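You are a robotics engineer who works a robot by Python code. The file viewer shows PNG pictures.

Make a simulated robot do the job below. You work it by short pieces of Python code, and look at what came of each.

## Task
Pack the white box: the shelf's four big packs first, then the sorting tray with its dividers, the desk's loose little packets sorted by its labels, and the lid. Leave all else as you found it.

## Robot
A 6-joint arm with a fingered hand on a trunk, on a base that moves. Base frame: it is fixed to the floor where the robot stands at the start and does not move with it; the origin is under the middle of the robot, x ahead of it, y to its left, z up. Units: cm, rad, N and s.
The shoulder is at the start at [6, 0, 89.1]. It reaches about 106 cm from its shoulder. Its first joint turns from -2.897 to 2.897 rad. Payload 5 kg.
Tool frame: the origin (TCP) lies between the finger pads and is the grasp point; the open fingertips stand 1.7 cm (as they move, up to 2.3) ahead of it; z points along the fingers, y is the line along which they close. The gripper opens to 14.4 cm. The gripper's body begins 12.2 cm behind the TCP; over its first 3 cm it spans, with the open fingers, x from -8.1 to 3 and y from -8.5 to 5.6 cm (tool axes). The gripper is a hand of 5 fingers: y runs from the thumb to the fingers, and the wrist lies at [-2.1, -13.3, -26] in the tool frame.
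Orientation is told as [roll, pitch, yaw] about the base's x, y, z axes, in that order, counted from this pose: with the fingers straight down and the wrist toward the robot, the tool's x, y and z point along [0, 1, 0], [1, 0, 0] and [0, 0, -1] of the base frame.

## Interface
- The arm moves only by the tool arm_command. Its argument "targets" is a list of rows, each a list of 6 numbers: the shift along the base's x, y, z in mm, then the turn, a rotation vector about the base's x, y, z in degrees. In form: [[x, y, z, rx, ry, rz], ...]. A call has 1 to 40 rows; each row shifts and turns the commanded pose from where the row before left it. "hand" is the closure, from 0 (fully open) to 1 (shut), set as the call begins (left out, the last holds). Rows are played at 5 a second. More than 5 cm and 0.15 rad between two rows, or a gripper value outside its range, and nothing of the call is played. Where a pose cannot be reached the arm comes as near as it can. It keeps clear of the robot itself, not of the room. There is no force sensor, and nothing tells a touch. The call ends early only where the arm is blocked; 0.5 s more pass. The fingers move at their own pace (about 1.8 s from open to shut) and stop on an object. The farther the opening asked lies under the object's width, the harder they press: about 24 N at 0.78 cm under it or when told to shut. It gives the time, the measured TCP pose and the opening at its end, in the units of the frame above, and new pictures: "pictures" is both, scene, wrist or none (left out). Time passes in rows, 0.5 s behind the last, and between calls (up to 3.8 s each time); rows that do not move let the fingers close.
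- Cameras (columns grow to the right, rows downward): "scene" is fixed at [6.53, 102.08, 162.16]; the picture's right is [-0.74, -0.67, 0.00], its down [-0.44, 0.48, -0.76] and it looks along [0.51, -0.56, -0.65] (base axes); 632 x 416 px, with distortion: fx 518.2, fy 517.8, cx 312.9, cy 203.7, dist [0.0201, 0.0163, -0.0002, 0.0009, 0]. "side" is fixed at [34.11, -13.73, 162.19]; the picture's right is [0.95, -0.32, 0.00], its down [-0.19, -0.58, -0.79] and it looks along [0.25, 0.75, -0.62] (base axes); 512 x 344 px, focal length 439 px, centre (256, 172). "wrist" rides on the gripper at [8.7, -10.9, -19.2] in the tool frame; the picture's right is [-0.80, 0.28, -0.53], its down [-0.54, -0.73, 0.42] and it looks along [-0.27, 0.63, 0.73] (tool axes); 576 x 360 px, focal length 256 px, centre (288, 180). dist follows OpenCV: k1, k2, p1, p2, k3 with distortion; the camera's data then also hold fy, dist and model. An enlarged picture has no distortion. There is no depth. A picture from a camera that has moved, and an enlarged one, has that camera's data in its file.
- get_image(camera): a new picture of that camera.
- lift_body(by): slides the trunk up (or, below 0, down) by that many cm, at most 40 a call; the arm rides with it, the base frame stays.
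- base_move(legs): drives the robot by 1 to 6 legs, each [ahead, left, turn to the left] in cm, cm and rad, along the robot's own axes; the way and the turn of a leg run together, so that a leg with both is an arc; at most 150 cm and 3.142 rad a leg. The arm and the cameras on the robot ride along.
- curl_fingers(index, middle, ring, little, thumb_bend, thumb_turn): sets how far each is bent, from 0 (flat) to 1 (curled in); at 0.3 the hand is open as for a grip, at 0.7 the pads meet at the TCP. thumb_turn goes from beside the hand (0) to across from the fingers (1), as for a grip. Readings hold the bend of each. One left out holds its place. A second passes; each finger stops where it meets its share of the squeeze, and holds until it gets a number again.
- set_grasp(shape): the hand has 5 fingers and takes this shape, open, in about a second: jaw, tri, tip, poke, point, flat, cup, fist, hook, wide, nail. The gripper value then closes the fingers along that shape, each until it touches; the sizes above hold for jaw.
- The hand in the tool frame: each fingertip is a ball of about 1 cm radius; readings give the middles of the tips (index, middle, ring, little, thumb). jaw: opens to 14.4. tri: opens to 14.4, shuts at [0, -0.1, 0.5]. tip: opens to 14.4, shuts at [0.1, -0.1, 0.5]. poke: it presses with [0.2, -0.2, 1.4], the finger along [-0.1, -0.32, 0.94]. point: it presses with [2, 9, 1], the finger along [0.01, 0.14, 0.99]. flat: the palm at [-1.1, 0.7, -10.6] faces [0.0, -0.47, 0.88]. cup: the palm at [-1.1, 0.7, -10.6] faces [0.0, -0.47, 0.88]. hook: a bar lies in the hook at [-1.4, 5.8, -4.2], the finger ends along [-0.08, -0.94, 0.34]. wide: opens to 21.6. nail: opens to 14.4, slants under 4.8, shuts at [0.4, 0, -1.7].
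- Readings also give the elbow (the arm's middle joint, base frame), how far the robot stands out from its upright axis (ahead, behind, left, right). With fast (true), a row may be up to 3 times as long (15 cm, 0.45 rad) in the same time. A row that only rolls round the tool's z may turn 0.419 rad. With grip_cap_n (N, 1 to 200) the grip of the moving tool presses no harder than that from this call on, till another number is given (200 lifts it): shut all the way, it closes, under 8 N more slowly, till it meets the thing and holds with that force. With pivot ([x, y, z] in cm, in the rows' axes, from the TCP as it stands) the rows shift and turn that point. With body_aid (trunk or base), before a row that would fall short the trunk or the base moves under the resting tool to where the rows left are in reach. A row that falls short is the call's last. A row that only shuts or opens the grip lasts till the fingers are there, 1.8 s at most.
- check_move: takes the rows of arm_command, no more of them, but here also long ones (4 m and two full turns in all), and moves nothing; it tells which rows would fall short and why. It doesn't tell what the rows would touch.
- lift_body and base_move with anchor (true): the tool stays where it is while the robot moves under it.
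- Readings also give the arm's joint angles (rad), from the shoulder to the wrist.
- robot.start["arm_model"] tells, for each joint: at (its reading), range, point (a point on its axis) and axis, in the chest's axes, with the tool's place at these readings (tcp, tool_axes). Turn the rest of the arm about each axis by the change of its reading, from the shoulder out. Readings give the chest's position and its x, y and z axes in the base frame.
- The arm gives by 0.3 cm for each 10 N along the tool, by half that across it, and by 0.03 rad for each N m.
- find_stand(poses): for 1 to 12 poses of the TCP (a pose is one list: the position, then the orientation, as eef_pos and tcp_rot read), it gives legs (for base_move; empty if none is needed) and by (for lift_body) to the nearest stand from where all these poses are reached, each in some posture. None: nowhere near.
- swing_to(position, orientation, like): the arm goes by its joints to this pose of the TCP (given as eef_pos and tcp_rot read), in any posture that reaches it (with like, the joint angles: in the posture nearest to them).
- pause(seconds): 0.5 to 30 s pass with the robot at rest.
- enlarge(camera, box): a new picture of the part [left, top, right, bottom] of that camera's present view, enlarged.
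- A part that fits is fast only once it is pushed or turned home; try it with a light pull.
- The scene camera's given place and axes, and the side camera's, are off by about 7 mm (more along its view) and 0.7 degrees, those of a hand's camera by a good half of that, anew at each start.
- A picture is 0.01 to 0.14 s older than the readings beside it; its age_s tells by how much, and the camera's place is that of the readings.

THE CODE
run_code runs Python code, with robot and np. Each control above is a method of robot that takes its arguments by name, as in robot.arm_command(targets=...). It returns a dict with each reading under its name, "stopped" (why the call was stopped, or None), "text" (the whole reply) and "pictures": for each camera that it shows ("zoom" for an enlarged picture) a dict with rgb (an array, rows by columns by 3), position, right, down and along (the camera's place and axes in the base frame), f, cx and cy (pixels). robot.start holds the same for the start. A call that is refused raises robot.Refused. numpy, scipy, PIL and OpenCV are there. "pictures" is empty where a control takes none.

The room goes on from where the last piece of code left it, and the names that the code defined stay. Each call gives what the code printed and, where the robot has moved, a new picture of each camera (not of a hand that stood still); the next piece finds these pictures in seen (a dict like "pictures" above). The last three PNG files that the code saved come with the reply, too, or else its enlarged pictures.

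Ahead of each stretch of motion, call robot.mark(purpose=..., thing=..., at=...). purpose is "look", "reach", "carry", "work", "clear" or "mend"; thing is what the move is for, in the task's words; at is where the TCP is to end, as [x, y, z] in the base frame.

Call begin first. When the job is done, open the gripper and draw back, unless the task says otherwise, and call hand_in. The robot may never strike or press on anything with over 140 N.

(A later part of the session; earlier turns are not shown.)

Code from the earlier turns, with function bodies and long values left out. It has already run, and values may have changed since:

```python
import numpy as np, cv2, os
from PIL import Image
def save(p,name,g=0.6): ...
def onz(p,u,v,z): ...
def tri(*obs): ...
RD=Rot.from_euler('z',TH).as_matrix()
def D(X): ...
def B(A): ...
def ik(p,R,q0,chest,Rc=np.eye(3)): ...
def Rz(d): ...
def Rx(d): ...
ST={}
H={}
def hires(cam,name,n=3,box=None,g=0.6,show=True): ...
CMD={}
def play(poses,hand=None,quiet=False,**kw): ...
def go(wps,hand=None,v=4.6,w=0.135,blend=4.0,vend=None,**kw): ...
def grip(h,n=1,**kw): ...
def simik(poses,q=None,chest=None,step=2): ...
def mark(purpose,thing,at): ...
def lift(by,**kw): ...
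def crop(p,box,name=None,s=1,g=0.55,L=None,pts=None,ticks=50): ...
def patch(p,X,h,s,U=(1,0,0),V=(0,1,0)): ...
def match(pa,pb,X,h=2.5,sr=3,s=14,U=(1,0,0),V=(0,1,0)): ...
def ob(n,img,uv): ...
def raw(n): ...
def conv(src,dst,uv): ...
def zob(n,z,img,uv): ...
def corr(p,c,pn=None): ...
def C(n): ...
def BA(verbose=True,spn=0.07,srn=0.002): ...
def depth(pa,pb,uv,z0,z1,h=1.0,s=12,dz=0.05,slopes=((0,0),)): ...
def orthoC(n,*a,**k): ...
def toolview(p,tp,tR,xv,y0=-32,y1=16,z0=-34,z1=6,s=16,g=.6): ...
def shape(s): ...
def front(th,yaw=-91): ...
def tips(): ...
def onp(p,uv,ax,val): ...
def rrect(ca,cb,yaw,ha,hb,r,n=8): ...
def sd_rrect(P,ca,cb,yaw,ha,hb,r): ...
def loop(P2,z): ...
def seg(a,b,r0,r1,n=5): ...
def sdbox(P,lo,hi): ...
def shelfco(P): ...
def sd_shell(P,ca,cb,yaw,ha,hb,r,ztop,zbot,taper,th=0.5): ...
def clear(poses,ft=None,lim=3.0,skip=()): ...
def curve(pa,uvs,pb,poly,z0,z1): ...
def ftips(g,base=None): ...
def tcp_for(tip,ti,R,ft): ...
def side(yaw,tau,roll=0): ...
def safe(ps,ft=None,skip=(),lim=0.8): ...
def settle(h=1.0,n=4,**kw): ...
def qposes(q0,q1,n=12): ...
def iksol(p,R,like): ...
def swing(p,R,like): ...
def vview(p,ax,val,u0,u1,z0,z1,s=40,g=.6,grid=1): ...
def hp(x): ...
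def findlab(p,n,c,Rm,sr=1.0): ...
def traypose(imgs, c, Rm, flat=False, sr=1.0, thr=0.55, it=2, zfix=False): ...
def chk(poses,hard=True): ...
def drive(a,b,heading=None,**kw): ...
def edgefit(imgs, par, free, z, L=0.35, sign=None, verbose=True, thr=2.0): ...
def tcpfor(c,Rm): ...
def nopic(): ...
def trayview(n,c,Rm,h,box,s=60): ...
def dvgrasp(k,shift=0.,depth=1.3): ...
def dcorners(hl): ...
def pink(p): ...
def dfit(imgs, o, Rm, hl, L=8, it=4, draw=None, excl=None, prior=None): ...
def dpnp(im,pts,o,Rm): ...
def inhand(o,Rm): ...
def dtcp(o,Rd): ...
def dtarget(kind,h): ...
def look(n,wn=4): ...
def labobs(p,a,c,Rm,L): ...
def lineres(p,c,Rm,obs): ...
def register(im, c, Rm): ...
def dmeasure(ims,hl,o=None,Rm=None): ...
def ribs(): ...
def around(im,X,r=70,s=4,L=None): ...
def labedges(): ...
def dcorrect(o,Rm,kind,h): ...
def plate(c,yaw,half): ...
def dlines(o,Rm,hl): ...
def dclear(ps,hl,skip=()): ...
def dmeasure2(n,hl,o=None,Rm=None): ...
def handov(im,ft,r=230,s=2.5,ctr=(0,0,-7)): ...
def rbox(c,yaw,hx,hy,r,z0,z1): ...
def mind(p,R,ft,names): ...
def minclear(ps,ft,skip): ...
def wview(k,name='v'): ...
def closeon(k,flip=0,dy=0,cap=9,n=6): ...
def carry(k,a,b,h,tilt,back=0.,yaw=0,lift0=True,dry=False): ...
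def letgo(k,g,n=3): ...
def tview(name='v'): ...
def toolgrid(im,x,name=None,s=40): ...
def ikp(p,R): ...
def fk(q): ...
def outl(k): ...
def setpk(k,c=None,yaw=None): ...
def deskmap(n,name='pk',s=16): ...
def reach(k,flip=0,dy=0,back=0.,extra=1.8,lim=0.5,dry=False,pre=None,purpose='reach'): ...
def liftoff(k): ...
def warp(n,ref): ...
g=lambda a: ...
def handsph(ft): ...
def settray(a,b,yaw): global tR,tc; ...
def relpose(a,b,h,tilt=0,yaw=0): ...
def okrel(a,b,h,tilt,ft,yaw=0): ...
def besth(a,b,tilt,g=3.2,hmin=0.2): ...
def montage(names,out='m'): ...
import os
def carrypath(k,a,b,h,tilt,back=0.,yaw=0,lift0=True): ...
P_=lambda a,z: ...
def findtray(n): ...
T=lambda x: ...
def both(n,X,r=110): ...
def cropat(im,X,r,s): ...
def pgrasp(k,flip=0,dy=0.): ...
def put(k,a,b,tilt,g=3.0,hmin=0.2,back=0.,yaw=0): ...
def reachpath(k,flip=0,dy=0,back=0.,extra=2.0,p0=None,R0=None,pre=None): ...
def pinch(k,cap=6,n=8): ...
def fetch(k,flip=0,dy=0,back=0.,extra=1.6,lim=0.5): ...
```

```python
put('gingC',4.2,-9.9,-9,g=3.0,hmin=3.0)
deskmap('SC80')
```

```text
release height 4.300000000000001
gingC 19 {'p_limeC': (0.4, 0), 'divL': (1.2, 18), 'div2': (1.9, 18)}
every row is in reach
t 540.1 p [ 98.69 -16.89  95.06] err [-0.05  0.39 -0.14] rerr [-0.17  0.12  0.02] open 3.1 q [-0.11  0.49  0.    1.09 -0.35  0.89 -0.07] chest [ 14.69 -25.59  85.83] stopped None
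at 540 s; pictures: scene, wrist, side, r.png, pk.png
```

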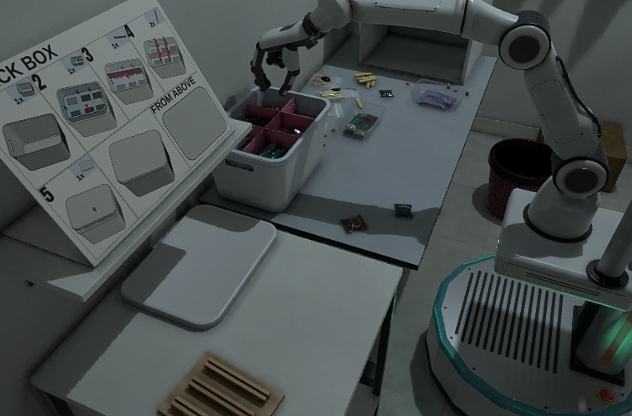

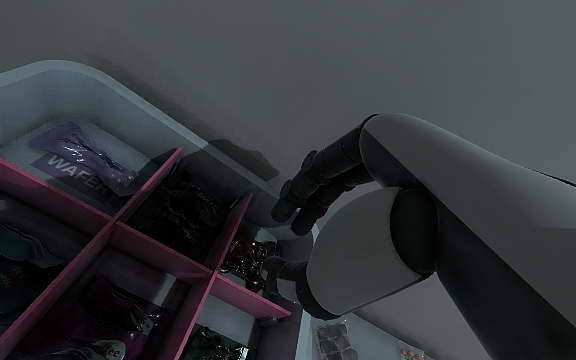

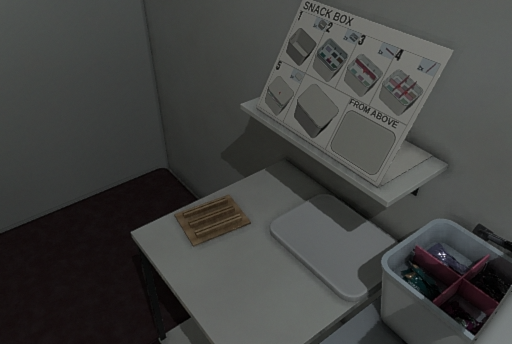

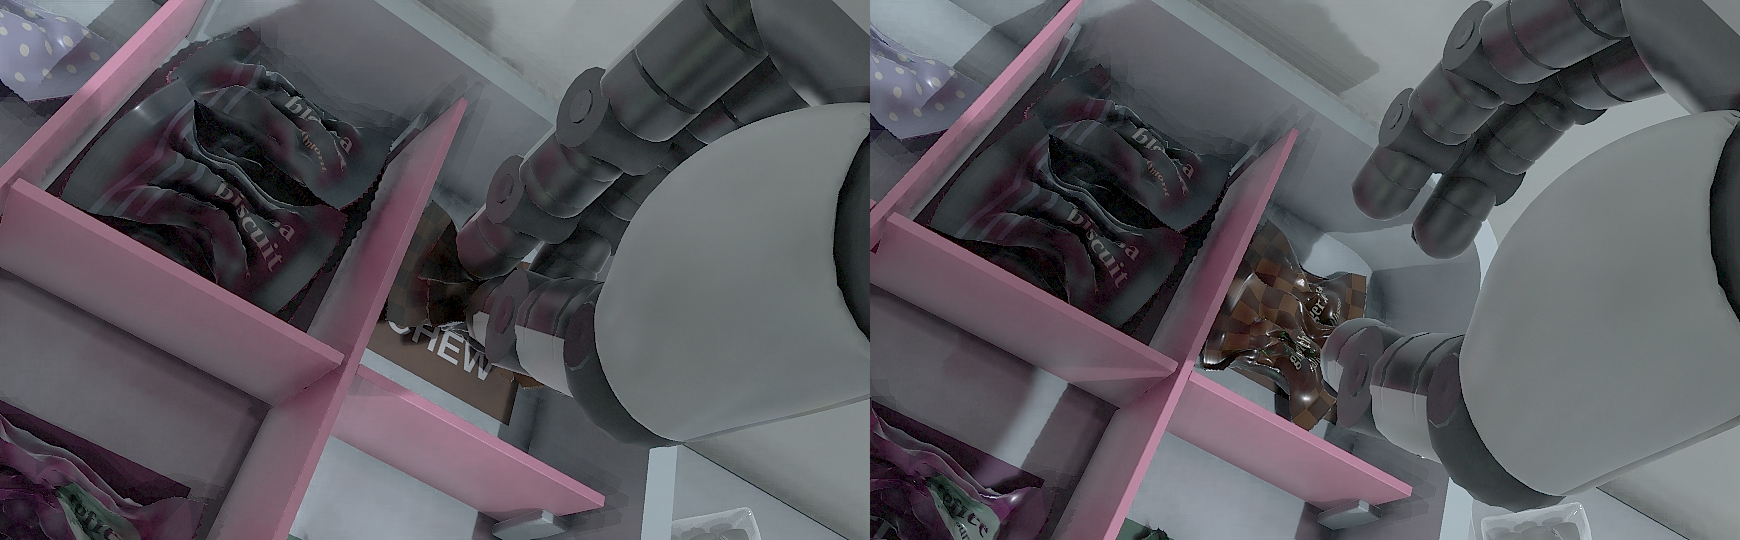

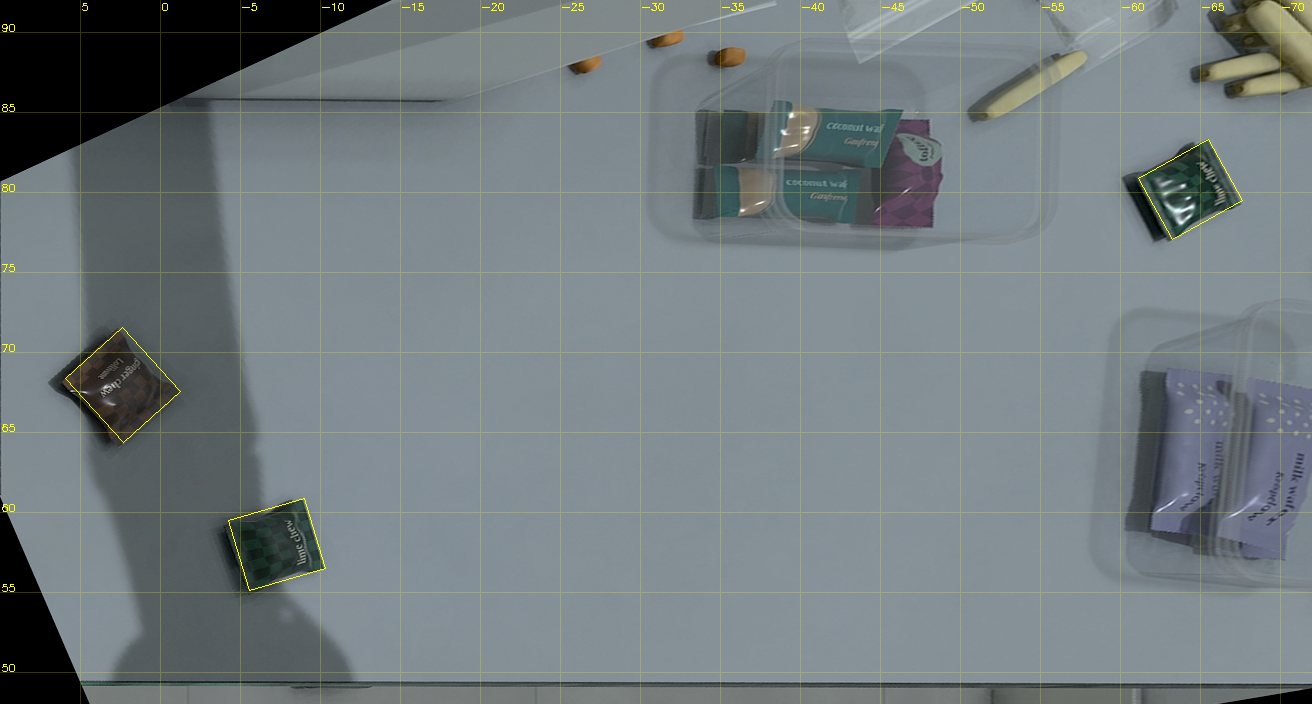

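```python
ps=reach('limeC',dry=True);q=simik(ps)[-1];print(D(ST['chest position']+fk(q)[2]@ST['chest axes']) if False else [D(ST['chest position']+ST['chest axes'].T@x).round(0) for x in fk(q)[2][3:]])
fetch('limeC',extra=1.5)
```

```text
limeC 17 0 {} {'tray': (1.7, 1), 'sticks': (0.7, 15)}
every row is in reach
ik err 0.0 maxstep [0.18 0.19 0.   0.18 0.23 0.22 0.41] 
 end [ 0.76  0.77  0.    1.09  0.28  1.38 -1.9 ] min [-0.08  0.28  0.    0.97 -0.29  0.88 -1.9 ] max [ 0.76  0.77  0.    1.33  0.28  1.55 -0.15]
[array([ 41., -45., 109.]), array([ 50., -54., 109.]), array([ 70., -73., 101.]), array([ 73., -71.,  95.])]
limeC 17 0 {} {'tray': (1.7, 1), 'sticks': (0.7, 16)}
every row is in reach
t 543.8 p [ 80.29 -64.54  74.76] err [ 0.01 -0.02 -0.03] rerr [0.19 0.36 0.12] open 5.2 q [ 0.76  0.79  0.    1.06  0.27  1.4  -1.9 ] chest [ 14.63 -25.65  85.86] stopped None
off target [ 0.06 -0.17  0.01] [74.24 74.23 74.45]
pinched 0.01 [[1.31, 0.84, 0.56], [-1.21, 0.81, 0.65], [0.0, -1.44, 0.47]]
at 546 s; pictures: scene, wrist, side, m.png
```

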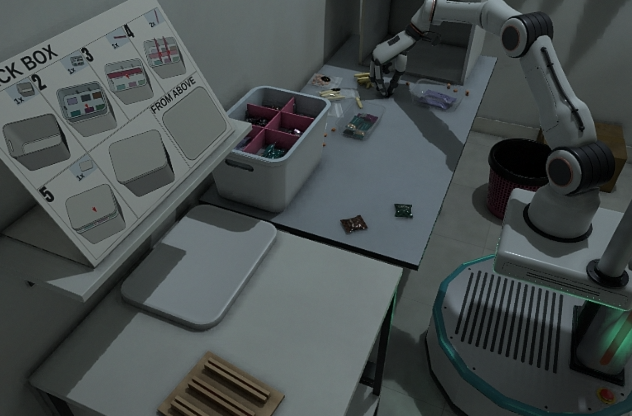

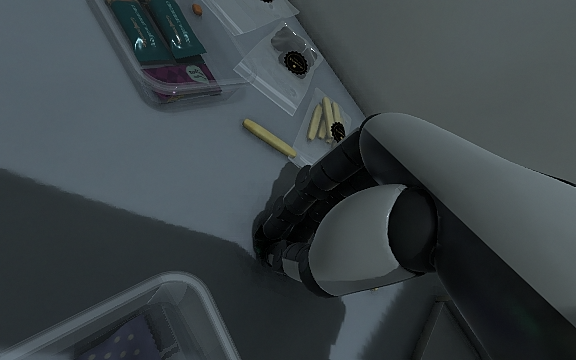

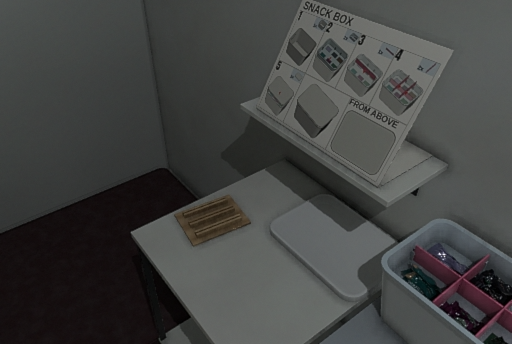

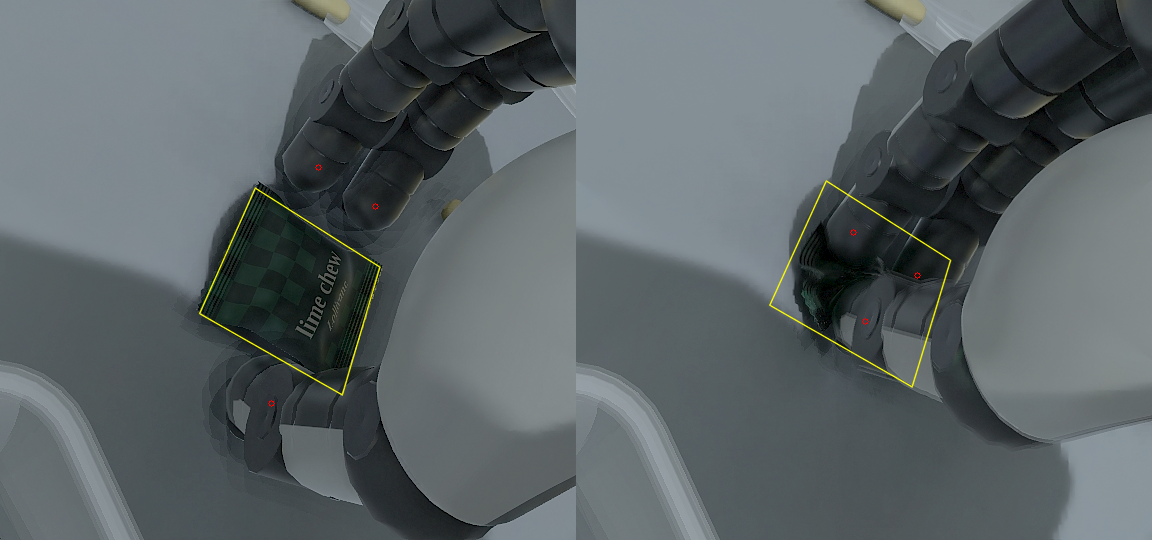

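```python
put('limeC',-6.0,-9.9,0,g=2.8,hmin=3.0)
fetch('limeA')
```

```text
release height 3.8000000000000007
limeC 19 {'sticks': (0.9, 0), 'tray': (1.2, 18), 'div2': (1.8, 18), 'divL': (1.8, 18)}
every row is in reach
t 553.2 p [ 89.42 -17.15  95.02] err [ 0.07  0.07 -0.18] rerr [ 0.06 -0.06  0.1 ] open 2.9 q [-0.12  0.31  0.    1.29 -0.37  1.05 -0.13] chest [ 14.54 -25.45  86.  ] stopped None
limeA 13 0 {} {}
every row is in reach
t 556.3 p [58.11 -7.31 74.71] err [ 0.    0.13 -0.08] rerr [ 0.2  -0.07 -0.27] open 5.36 q [-0.46 -0.33  0.    2.5  -0.39  0.41  0.31] chest [ 14.62 -25.4   85.92] stopped None
off target [ 0.05 -0.02 -0.04] [73.97 74.13 74.27]
pinched 0.01 [[1.35, 0.29, 0.61], [-1.18, 0.42, 0.59], [-0.01, -1.51, 0.51]]
at 559 s; pictures: scene, wrist, side, r.png, m.png
```

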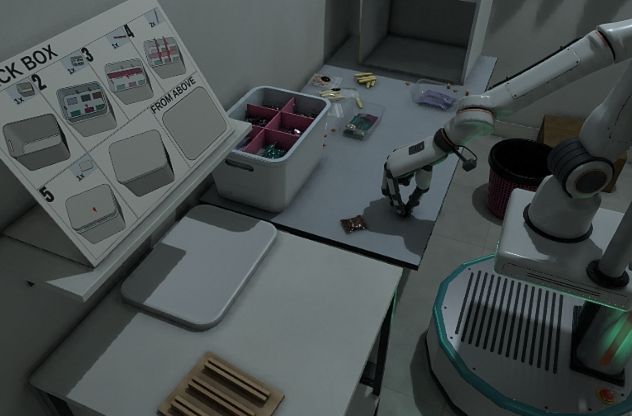

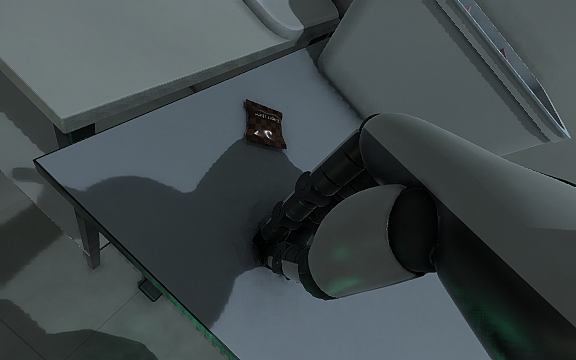

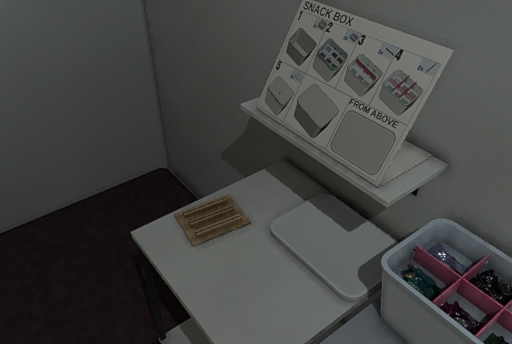

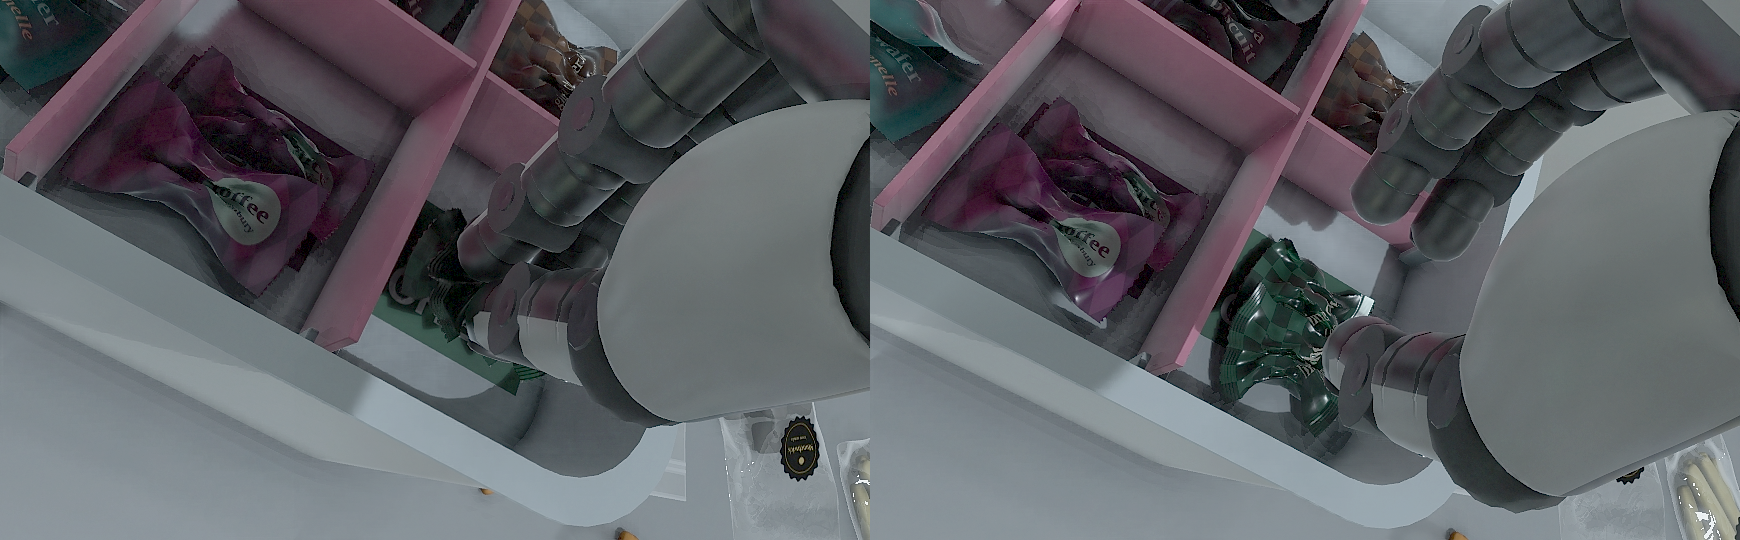

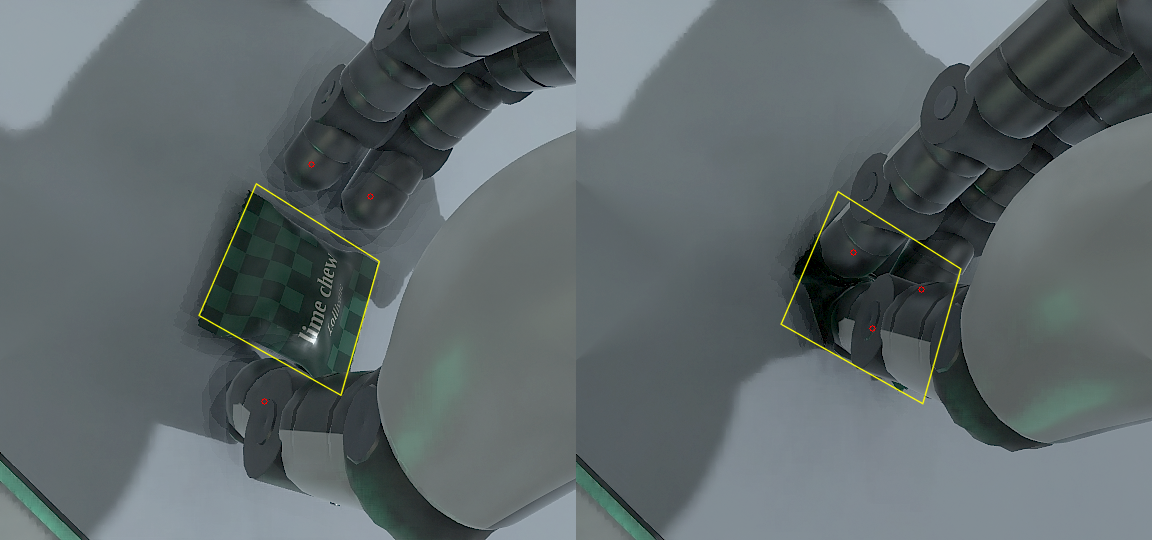

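```python
put('limeA',-3.6,-10.0,-10,g=2.8,hmin=3.0)
fetch('gingA')
```

```text
release height 4.200000000000001
limeA 15 {'divL': (1.2, 14), 'div2': (1.9, 14)}
every row is in reach
t 564.8 p [ 90.77 -17.25  95.02] err [-0.15  0.08 -0.18] rerr [0.28 0.09 0.09] open 2.74 q [-0.12  0.22  0.    1.47 -0.33  0.74  0.01] chest [ 14.56 -25.41  86.07] stopped None
gingA 13 0 {} {'tray': (1.6, 0)}
every row is in reach
t 568.1 p [68.02  2.2  74.71] err [-0.03  0.11 -0.08] rerr [-0.06 -0.13  0.12] open 5.25 q [-0.78  0.31  0.    1.8  -1.1   1.38  1.55] chest [ 14.64 -25.26  85.9 ] stopped None
off target [ 0.02 -0.04 -0.04] [74.14 74.09 74.3 ]
pinched 0.0 [[1.22, 0.66, 0.66], [-1.12, 0.84, 0.65], [0.03, -1.56, 0.48]]
at 570 s; pictures: scene, wrist, side, r.png, m.png
```

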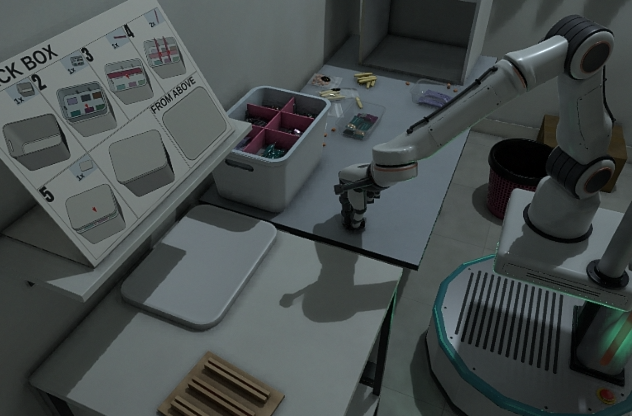

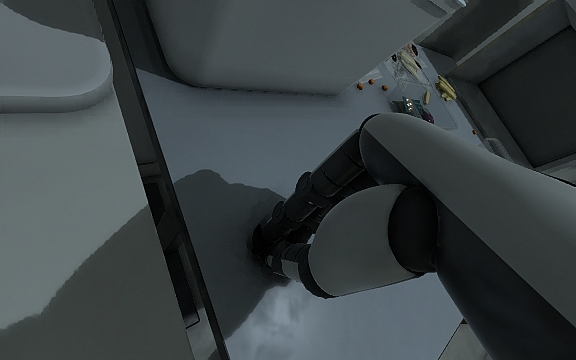

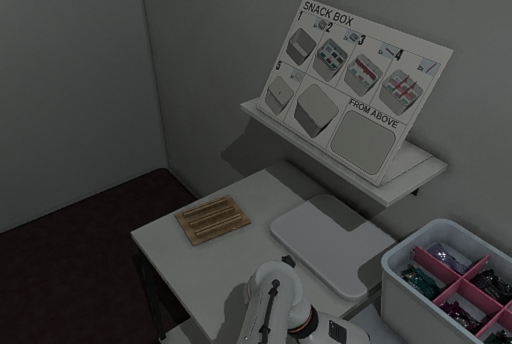

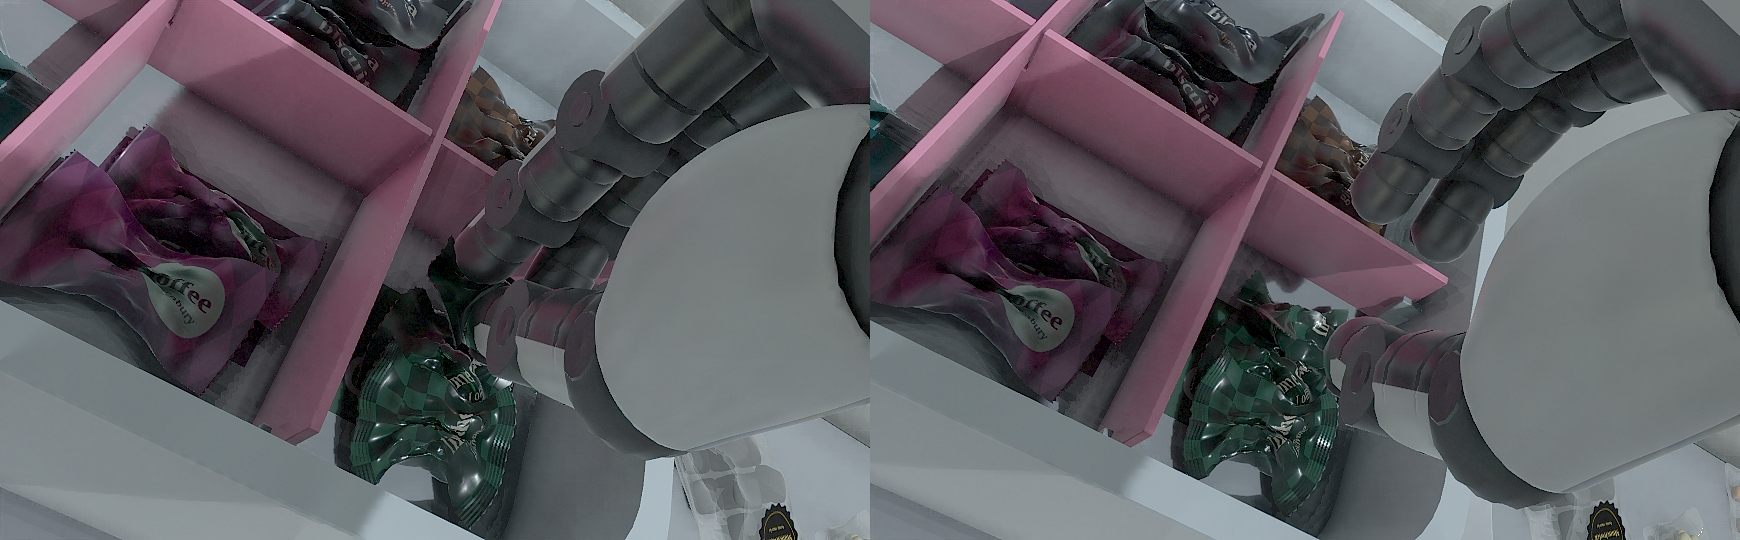

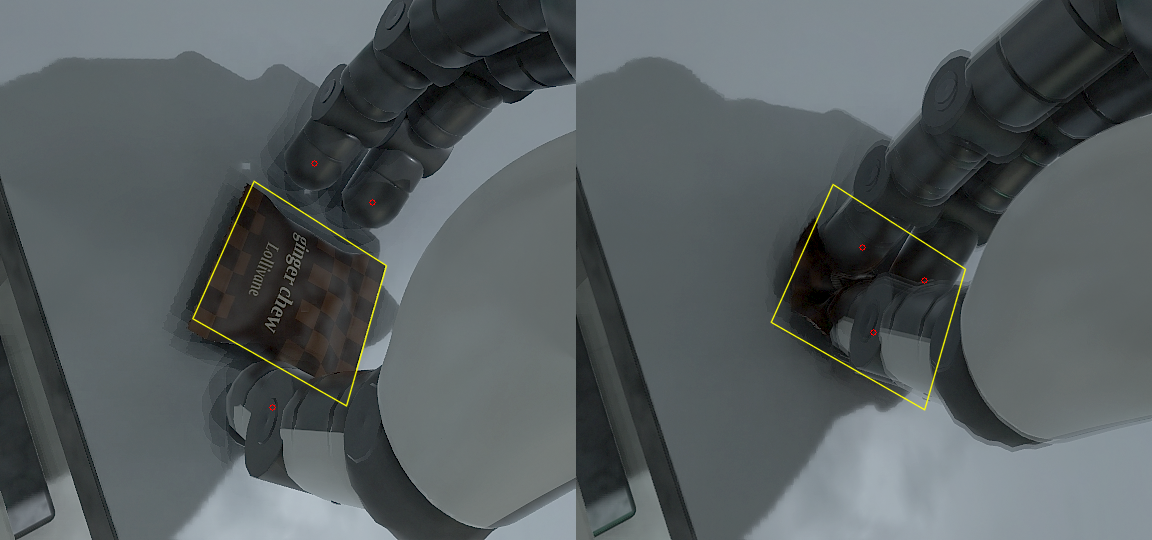

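```python
hires('wrist','W81',n=5,box=(0,0,160,180),show=False);hires('side','SD81',n=6,box=(255,180,410,315),show=False);hires('scene','SC81',n=6,box=(105,190,295,345),show=False)
put('gingA',6.7,-9.7,-20,g=3.0,hmin=3.0)
hires('scene','SC82',n=6,box=(205,70,345,215),show=False);hires('side','SD82',n=6,box=(370,200,512,344),show=False);hires('wrist','W82',n=3,box=(0,90,400,360),show=False)
save(H['W82'],'v.png',.5);save(H['SC82'],'v2.png',.5)
```

```text
release height 4.500000000000002
gingA 17 {'tray': (1.0, 16), 'box': (1.9, 16), 'div2': (1.9, 16)}
every row is in reach
t 577.0 p [101.3  -16.98  95.07] err [ 0.01  0.12 -0.13] rerr [ 0.21 -0.11 -0.05] open 3.09 q [-0.11  0.43  0.    1.27 -0.35  0.53  0.12] chest [ 14.67 -25.56  85.91] stopped None
at 577 s; pictures: scene, wrist, side, r.png, v.png, v2.png
```

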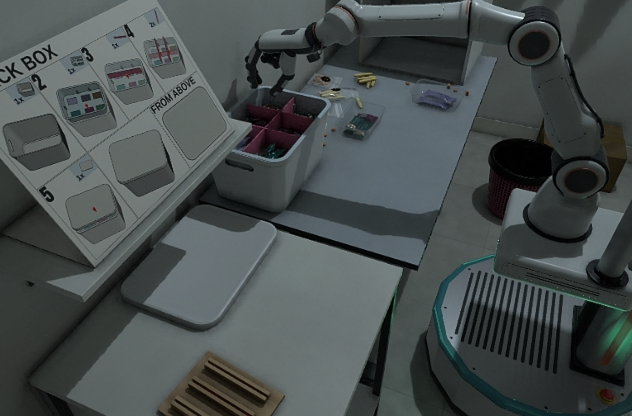

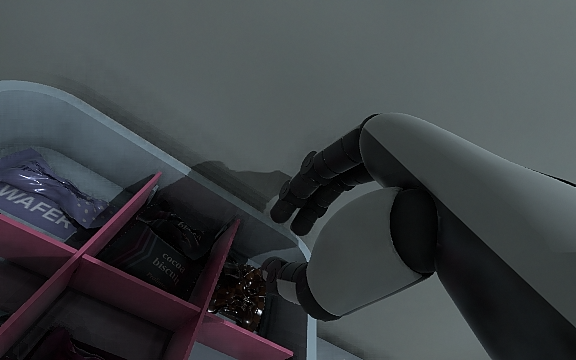

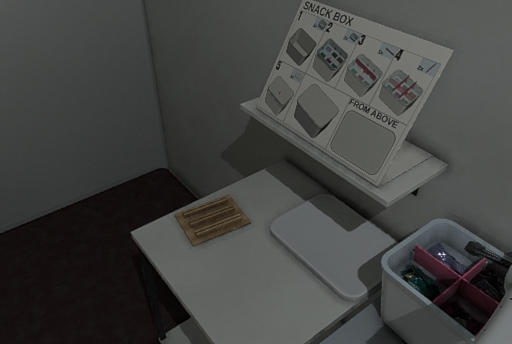

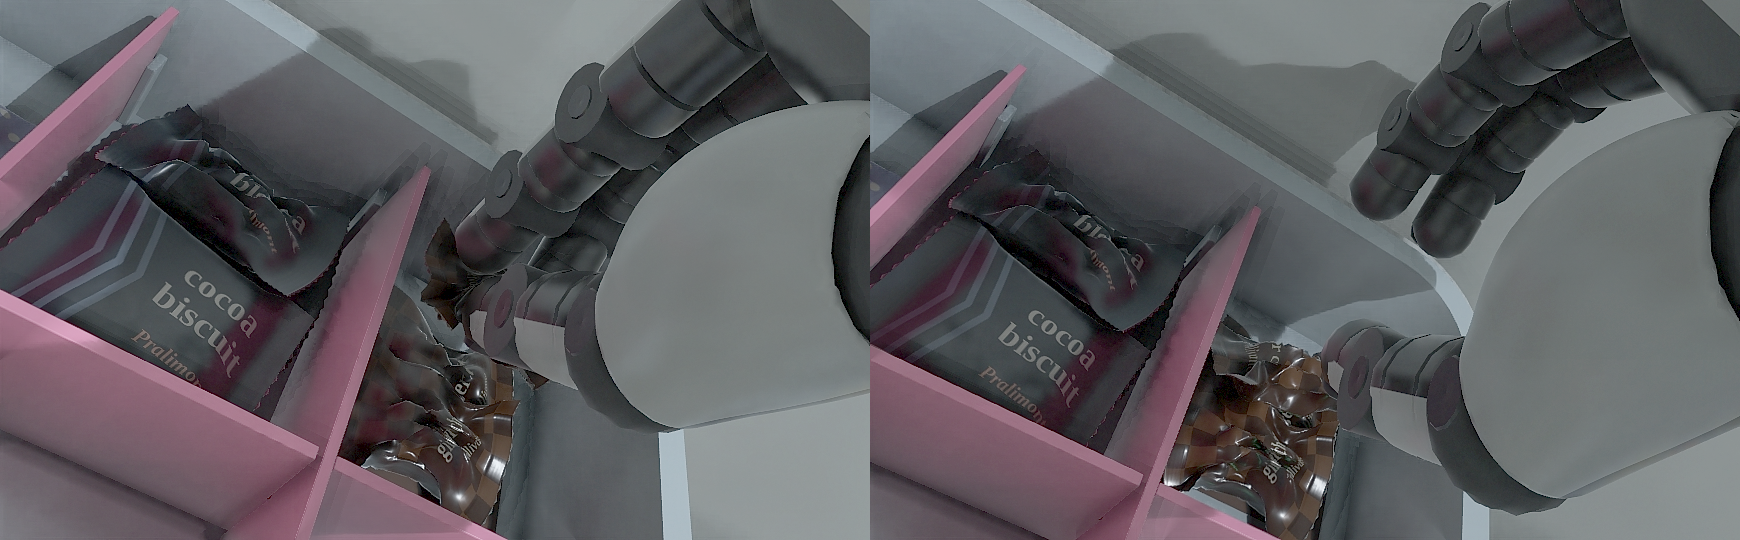

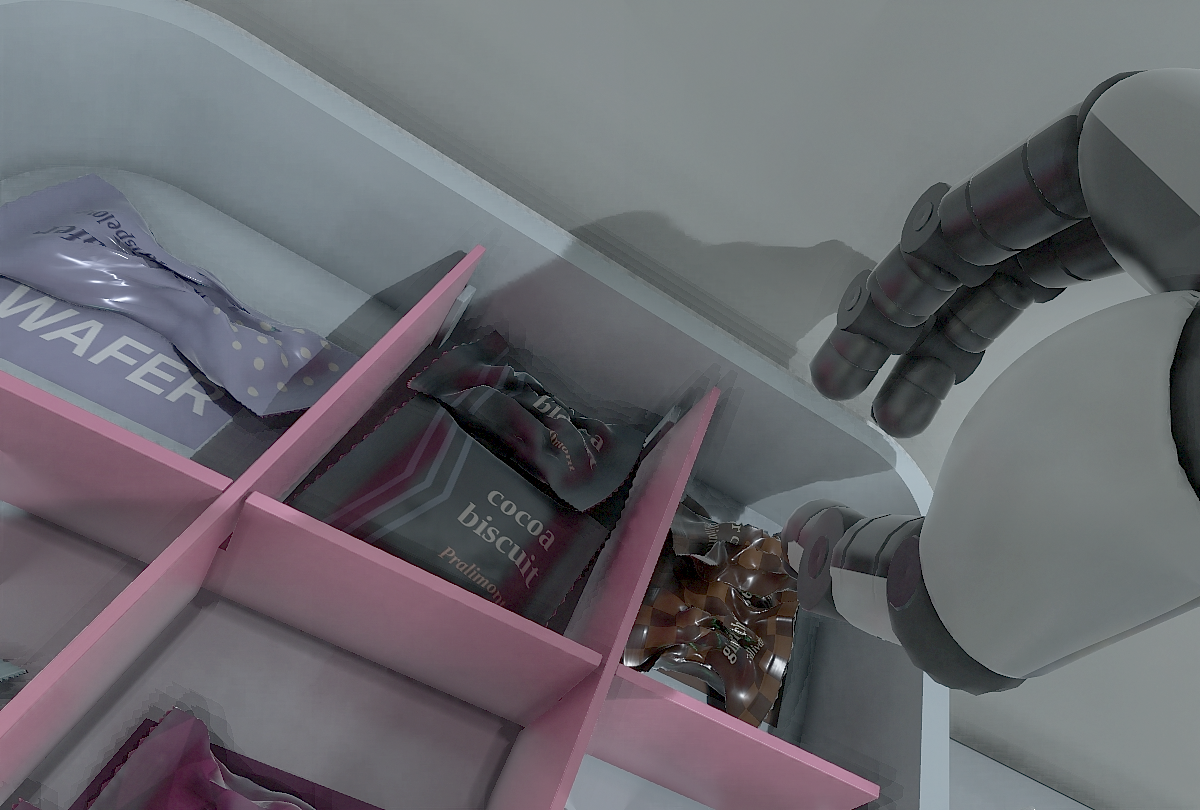

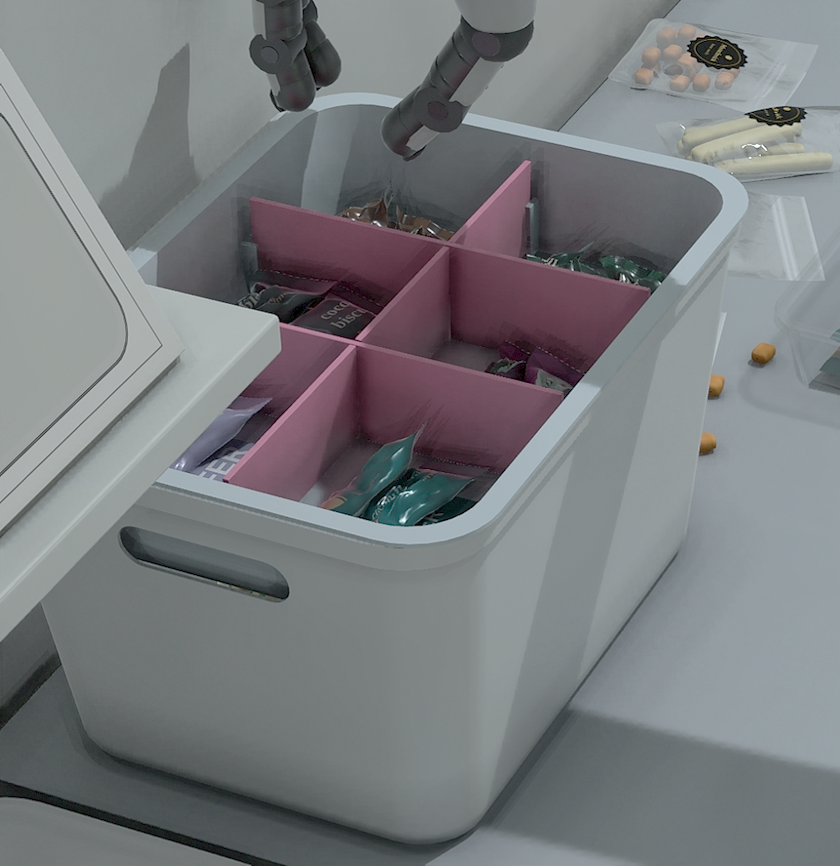

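```python
print(T(tri((C('W82'),522,518),(C('SC82'),338,312))[0]),tri((C('W82'),522,518),(C('SC82'),338,312))[1])
save(H['W81'],'v.png',.5);crop(C('SD81'),(0,0,*H['SD81']['rgb'].shape[1::-1]),'v2',s=1.3,g=.7);crop(C('SC81'),(0,0,*H['SC81']['rgb'].shape[1::-1]),'v3',s=1.1,g=.6);None
```

```text
[ 4.03 -2.9   1.98] [0.07, 0.07]
at 577 s; pictures: v.png, v2.png, v3.png
```

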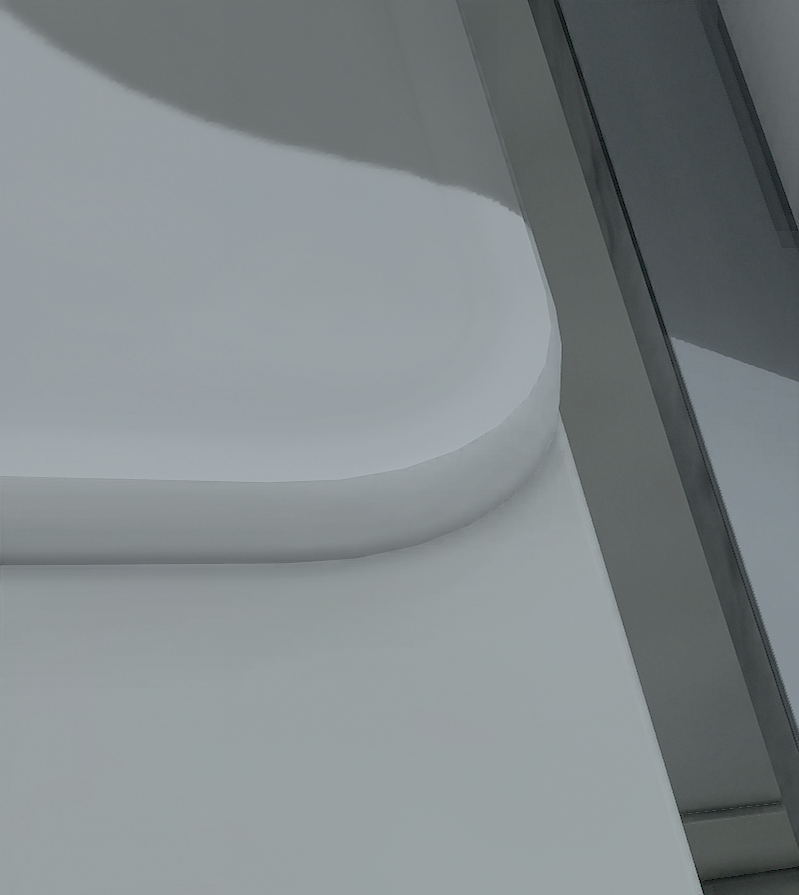

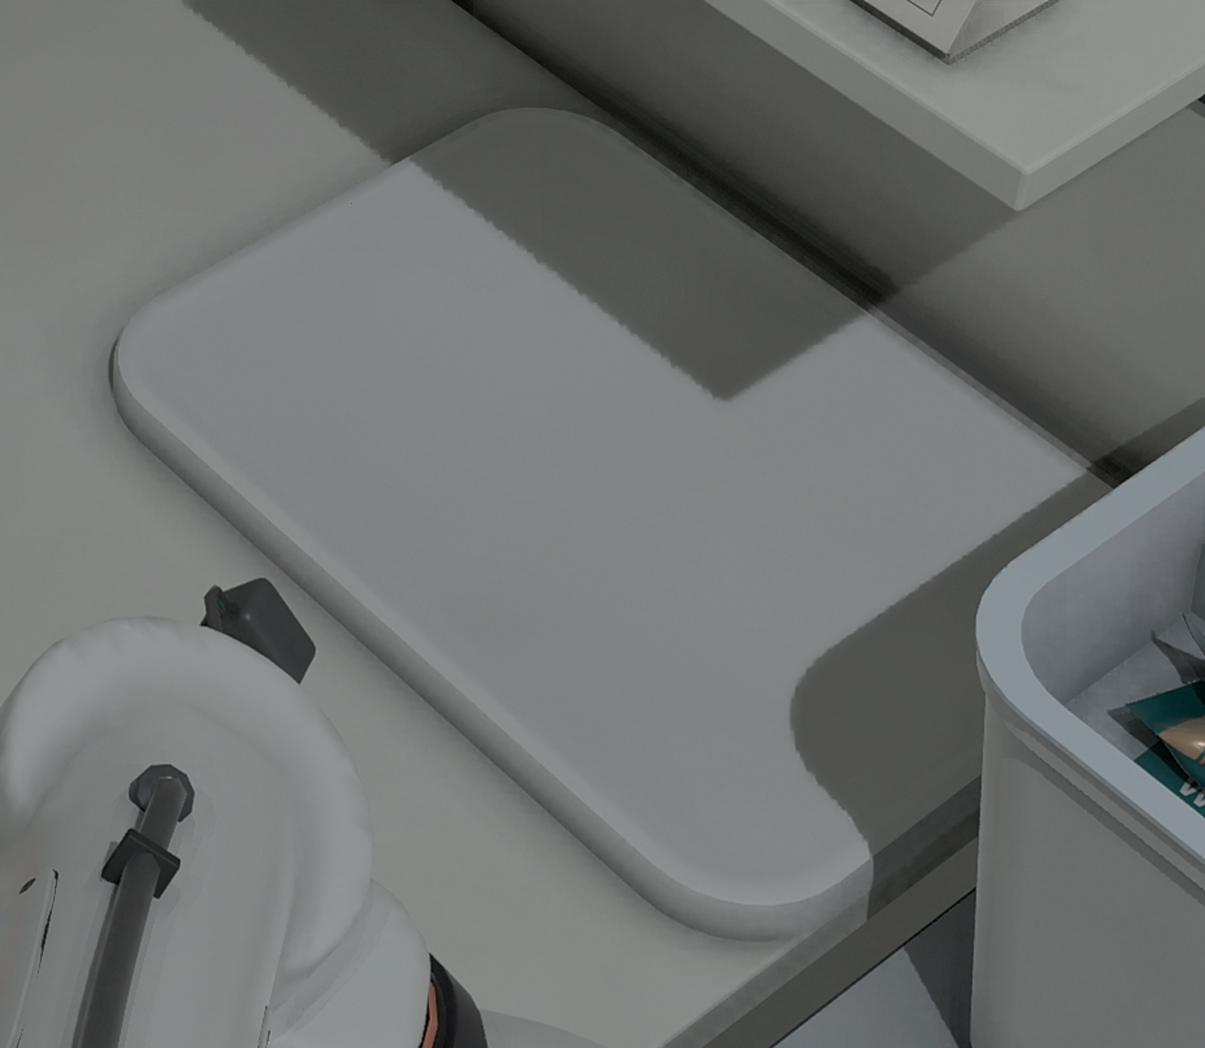

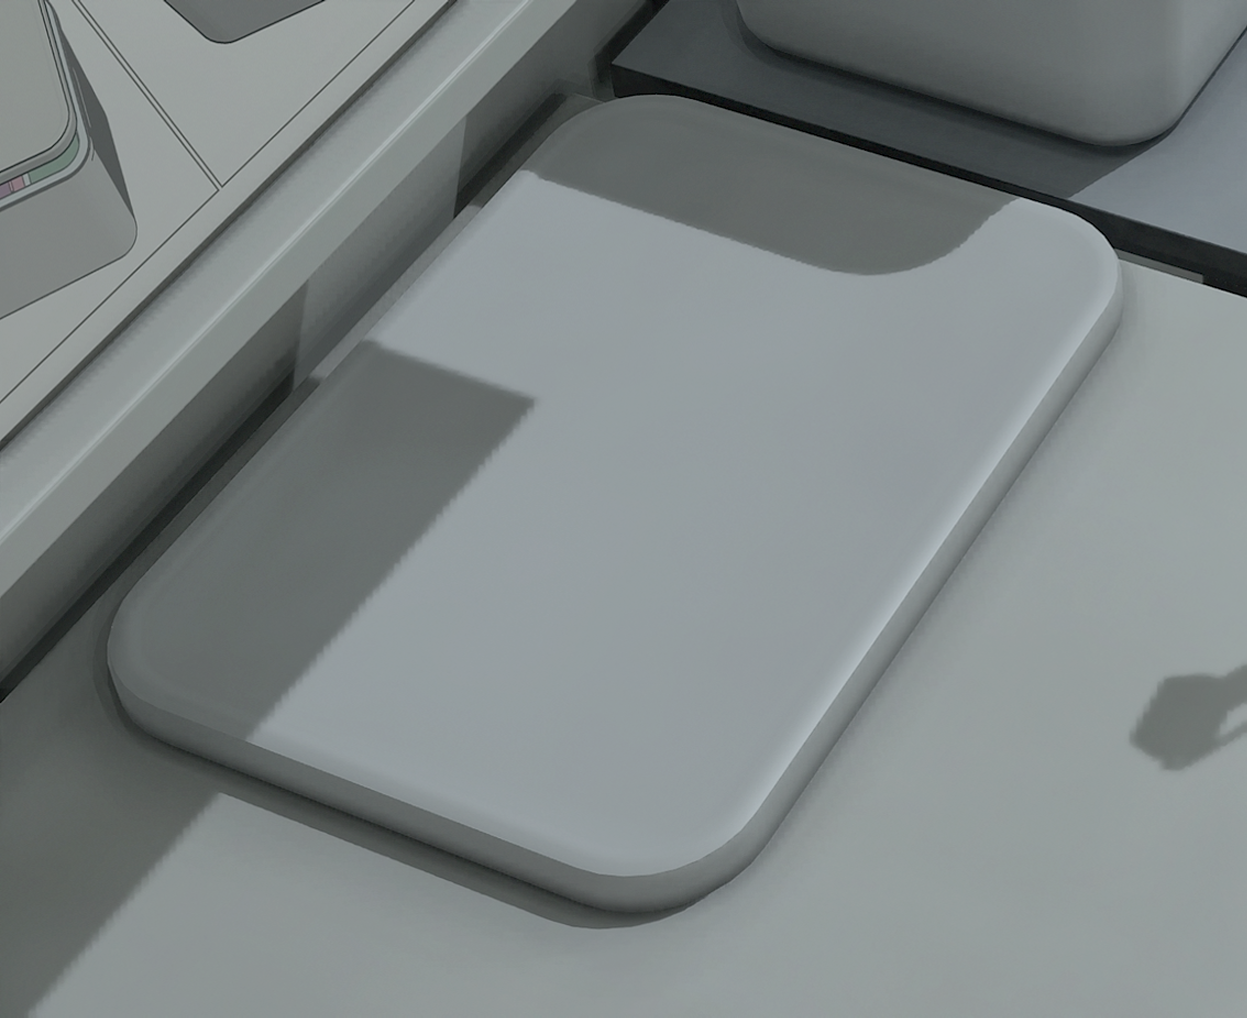

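```python
qs,qd=H['v3'],H['v2'];qw=C('W81')
print('shadow corner',tri((qs,536,401),(qd,725,399)))
print('shadow edge',tri((qs,524,171),(qd,1086,470)),tri((qs,1019,198),(qd,870,857)),tri((qs,1019,198),(qw,525,219)),tri((qd,870,857),(qw,525,219)))
for z in(74.6,74.8,75.0,75.2):
    for im in('SC81','SD81','W81'):
        par=edgefit([im],[96.2,28.2,-1,12.2,16.6,4.4],[0,1,2,3,4,5] if im!='W81' else [0,1],z,L=.45,verbose=False);print(z,im,par)
print('bottom edge W81',onz(qw,5,564,73.3),onz(qw,290,563,73.3),'top',onz(qw,5,477,74.9),onz(qw,270,482,74.9),'table edge',onz(qw,565,425,73.3),onz(qw,700,890,73.3),qw['position'])
print('bottom edge SC',onz(qs,752,865,73.3),onz(qs,1112,340,73.3),onz(qs,160,737,73.3),onz(qs,585,902,73.3),'SD',onz(qd,140,440,73.3),onz(qd,665,912,73.3))
print('top edge SC',onz(qs,752,822,74.9),onz(qs,1108,305,74.9),onz(qs,160,705,74.9),onz(qs,575,866,74.9),'SD',onz(qd,145,410,74.9),onz(qd,670,882,74.9))
```

```text
shadow corner (array([99.8 , 28.15, 74.86]), [0.07, 0.07])
shadow edge (array([107.12,  18.04,  74.93]), [0.1, 0.1]) (array([88.9 , 11.79, 74.76]), [0.04, 0.04]) (array([89.12, 11.5 , 74.5 ]), [0.02, 0.02]) (array([88.58, 11.62, 75.07]), [0.04, 0.04])
74.6 SC81 [95.76 28.06  0.06 12.41 16.5   4.08]
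74.6 SD81 [95.96 28.39  0.27 11.97 16.47  3.  ]
74.6 W81 [96.55 28.06 -1.   12.2  16.6   4.4 ]
74.8 SC81 [95.63 28.21  0.06 12.38 16.47  4.07]
74.8 SD81 [96.21 28.24  0.19 12.35 16.46  3.14]
74.8 W81 [96.42 28.11 -1.   12.2  16.6   4.4 ]
75.0 SC81 [95.98 28.37  0.18 12.59 16.43  3.64]
75.0 SD81 [96.05 28.12  0.18 12.32 16.42  3.14]
75.0 W81 [96.15 28.15 -1.   12.2  16.6   4.4 ]
75.2 SC81 [95.72 28.23  0.07 12.68 16.68  5.08]
75.2 SD81 [95.89 28.    0.17 12.29 16.39  3.13]
75.2 W81 [96.03 28.19 -1.   12.2  16.6   4.4 ]
bottom edge W81 [83.   18.38 73.3 ] [83.   15.52 73.3 ] top [83.13 18.04 74.9 ] [83.16 15.54 74.9 ] table edge [85.82 11.55 73.3 ] [76.88 11.58 73.3 ] [67.91 15.59 93.88]
bottom edge SC [83.   41.52 73.3 ] [83.01 15.92 73.3 ] [103.5   44.83  73.3 ] [87.08 44.82 73.3 ] SD [83.02 40.51 73.3 ] [83.21 14.89 73.3 ]
top edge SC [83.07 41.05 74.9 ] [83.17 15.76 74.9 ] [103.18  44.66  74.9 ] [87.26 44.68 74.9 ] SD [83.09 40.37 74.9 ] [83.14 14.86 74.9 ]
at 577 s; pictures: none, as the robot has not moved
```

```python
print(ST['trunk travel left (down, up)'])
def Rt(p,yaw=0,roll=0):
    p=np.radians(p);z=np.array([np.cos(p),0,np.sin(p)]);y=np.array([np.sin(p),0,-np.cos(p)]);return Rz(yaw)@Rx(roll)@np.stack([np.cross(y,z),y,z],1)
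def allik(p,R,ch,n=30,hd=0.):
    rng=np.random.default_rng(0);out=[];Rc=Rz(hd)@ST['chest axes'].T
    for i in range(n):
        s=np.array([rng.uniform(-1.6,1),rng.uniform(-.3,1.2),0,rng.uniform(.8,2.3),rng.uniform(-2.8,2.8),rng.uniform(-2.6,2.6),rng.uniform(-2.9,2.9)])
        q,e=ik(B(p),RD@R,s,B(ch),Rc)
        if e<.05 and not any(np.abs(q-o).max()<.05 for o in out) and abs(q[0])<1.9:out.append(q)
    return out
for ch in([6,-2,86.],[6,-2,76.],[-5,15,80.],[14.5,-25,86.]):
    print(ch)
    for nm,p,R in[('pick0',(50.3,28.2,74.8),Rt(0)),('pick20',(50.3,28.2,74.8),Rt(20)),('place10',(81.5,-7,93.5),Rt(10)),('place30',(81.5,-7,93.5),Rt(30))]:
        print(' ',nm,[q[[0,1,3,4,5,6]].round(2).tolist() for q in allik(np.array(p),R,np.array(ch))])
q=crop(C('SDw'),(0,0,10,10));p=C('SD0')
nopic()
```

```text
[-26.8  32.2]
[6, -2, 86.0]
  pick0 [[-1.21, 0.15, 2.42, 1.96, -1.0, 2.66], [-1.21, 0.15, 2.42, -1.72, 1.0, -1.01]]
  pick20 [[-1.3, 0.43, 2.42, -2.16, 1.43, -0.71]]
  place10 [[0.06, 0.03, 2.11, 2.6, 0.14, 0.44], [0.06, 0.03, 2.11, -0.47, -0.14, -2.63]]
  place30 [[0.06, 0.18, 2.24, 2.82, 0.84, -0.15], [0.06, 0.18, 2.23, 0.12, -0.84, -2.85]]
[6, -2, 76.0]
  pick0 [[-1.21, -0.09, 2.36, 2.22, -1.08, 2.32], [-1.21, -0.09, 2.36, -1.51, 1.08, -1.4]]
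  pick20 [[-1.3, 0.12, 2.45, 1.9, -1.39, 2.93], [-1.3, 0.12, 2.45, -2.03, 1.39, -1.0]]
  place10 [[0.06, -0.07, 1.97, 0.33, 0.18, 2.69], [0.06, -0.07, 1.97, -2.72, -0.18, -0.36]]
  place30 [[0.06, -0.0, 2.15, 2.86, 0.54, -0.01], [0.06, -0.0, 2.15, -0.01, -0.54, -2.88]]
[-5, 15, 80.0]
  pick0 []
  pick20 []
  place10 [[0.36, 0.36, 1.54, 1.0, 0.41, 1.79], [0.36, 0.36, 1.54, -1.93, -0.41, -1.14]]
  place30 [[0.36, 0.42, 1.71, 2.24, 0.65, 0.45], [0.36, 0.42, 1.71, -0.57, -0.65, -2.36]]
[14.5, -25, 86.0]
  pick0 [[-1.51, 0.59, 1.73, 2.4, -1.3, 2.55], [-1.51, 0.59, 1.73, -1.47, 1.3, -1.32]]
  pick20 [[-1.56, 0.77, 1.72, 2.21, -1.59, 2.94], [-1.56, 0.77, 1.72, -1.87, 1.59, -1.15]]
  place10 [[-0.55, -0.04, 2.2, 1.63, -0.57, 2.09], [-0.55, -0.04, 2.2, -1.8, 0.57, -1.34]]
  place30 [[-0.57, 0.12, 2.32, 1.04, -1.03, 2.95], [-0.57, 0.12, 2.32, -2.65, 1.03, -0.75]]
at 577 s; pictures: none.png
```

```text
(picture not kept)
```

```python
hires('scene','SC83',n=4,box=(100,190,440,416),show=False);hires('side','SD83',n=4,box=(120,180,410,344),show=False)
a=orthoC('SC83',46,112,4,72,73.3,s=11,grid=2.5,g=.6);b=orthoC('SD83',46,112,4,72,73.3,s=11,grid=2.5,g=.6)
Image.fromarray(np.hstack([a,b])).save('v.png')
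```

```text
at 577 s; pictures: v.png
```

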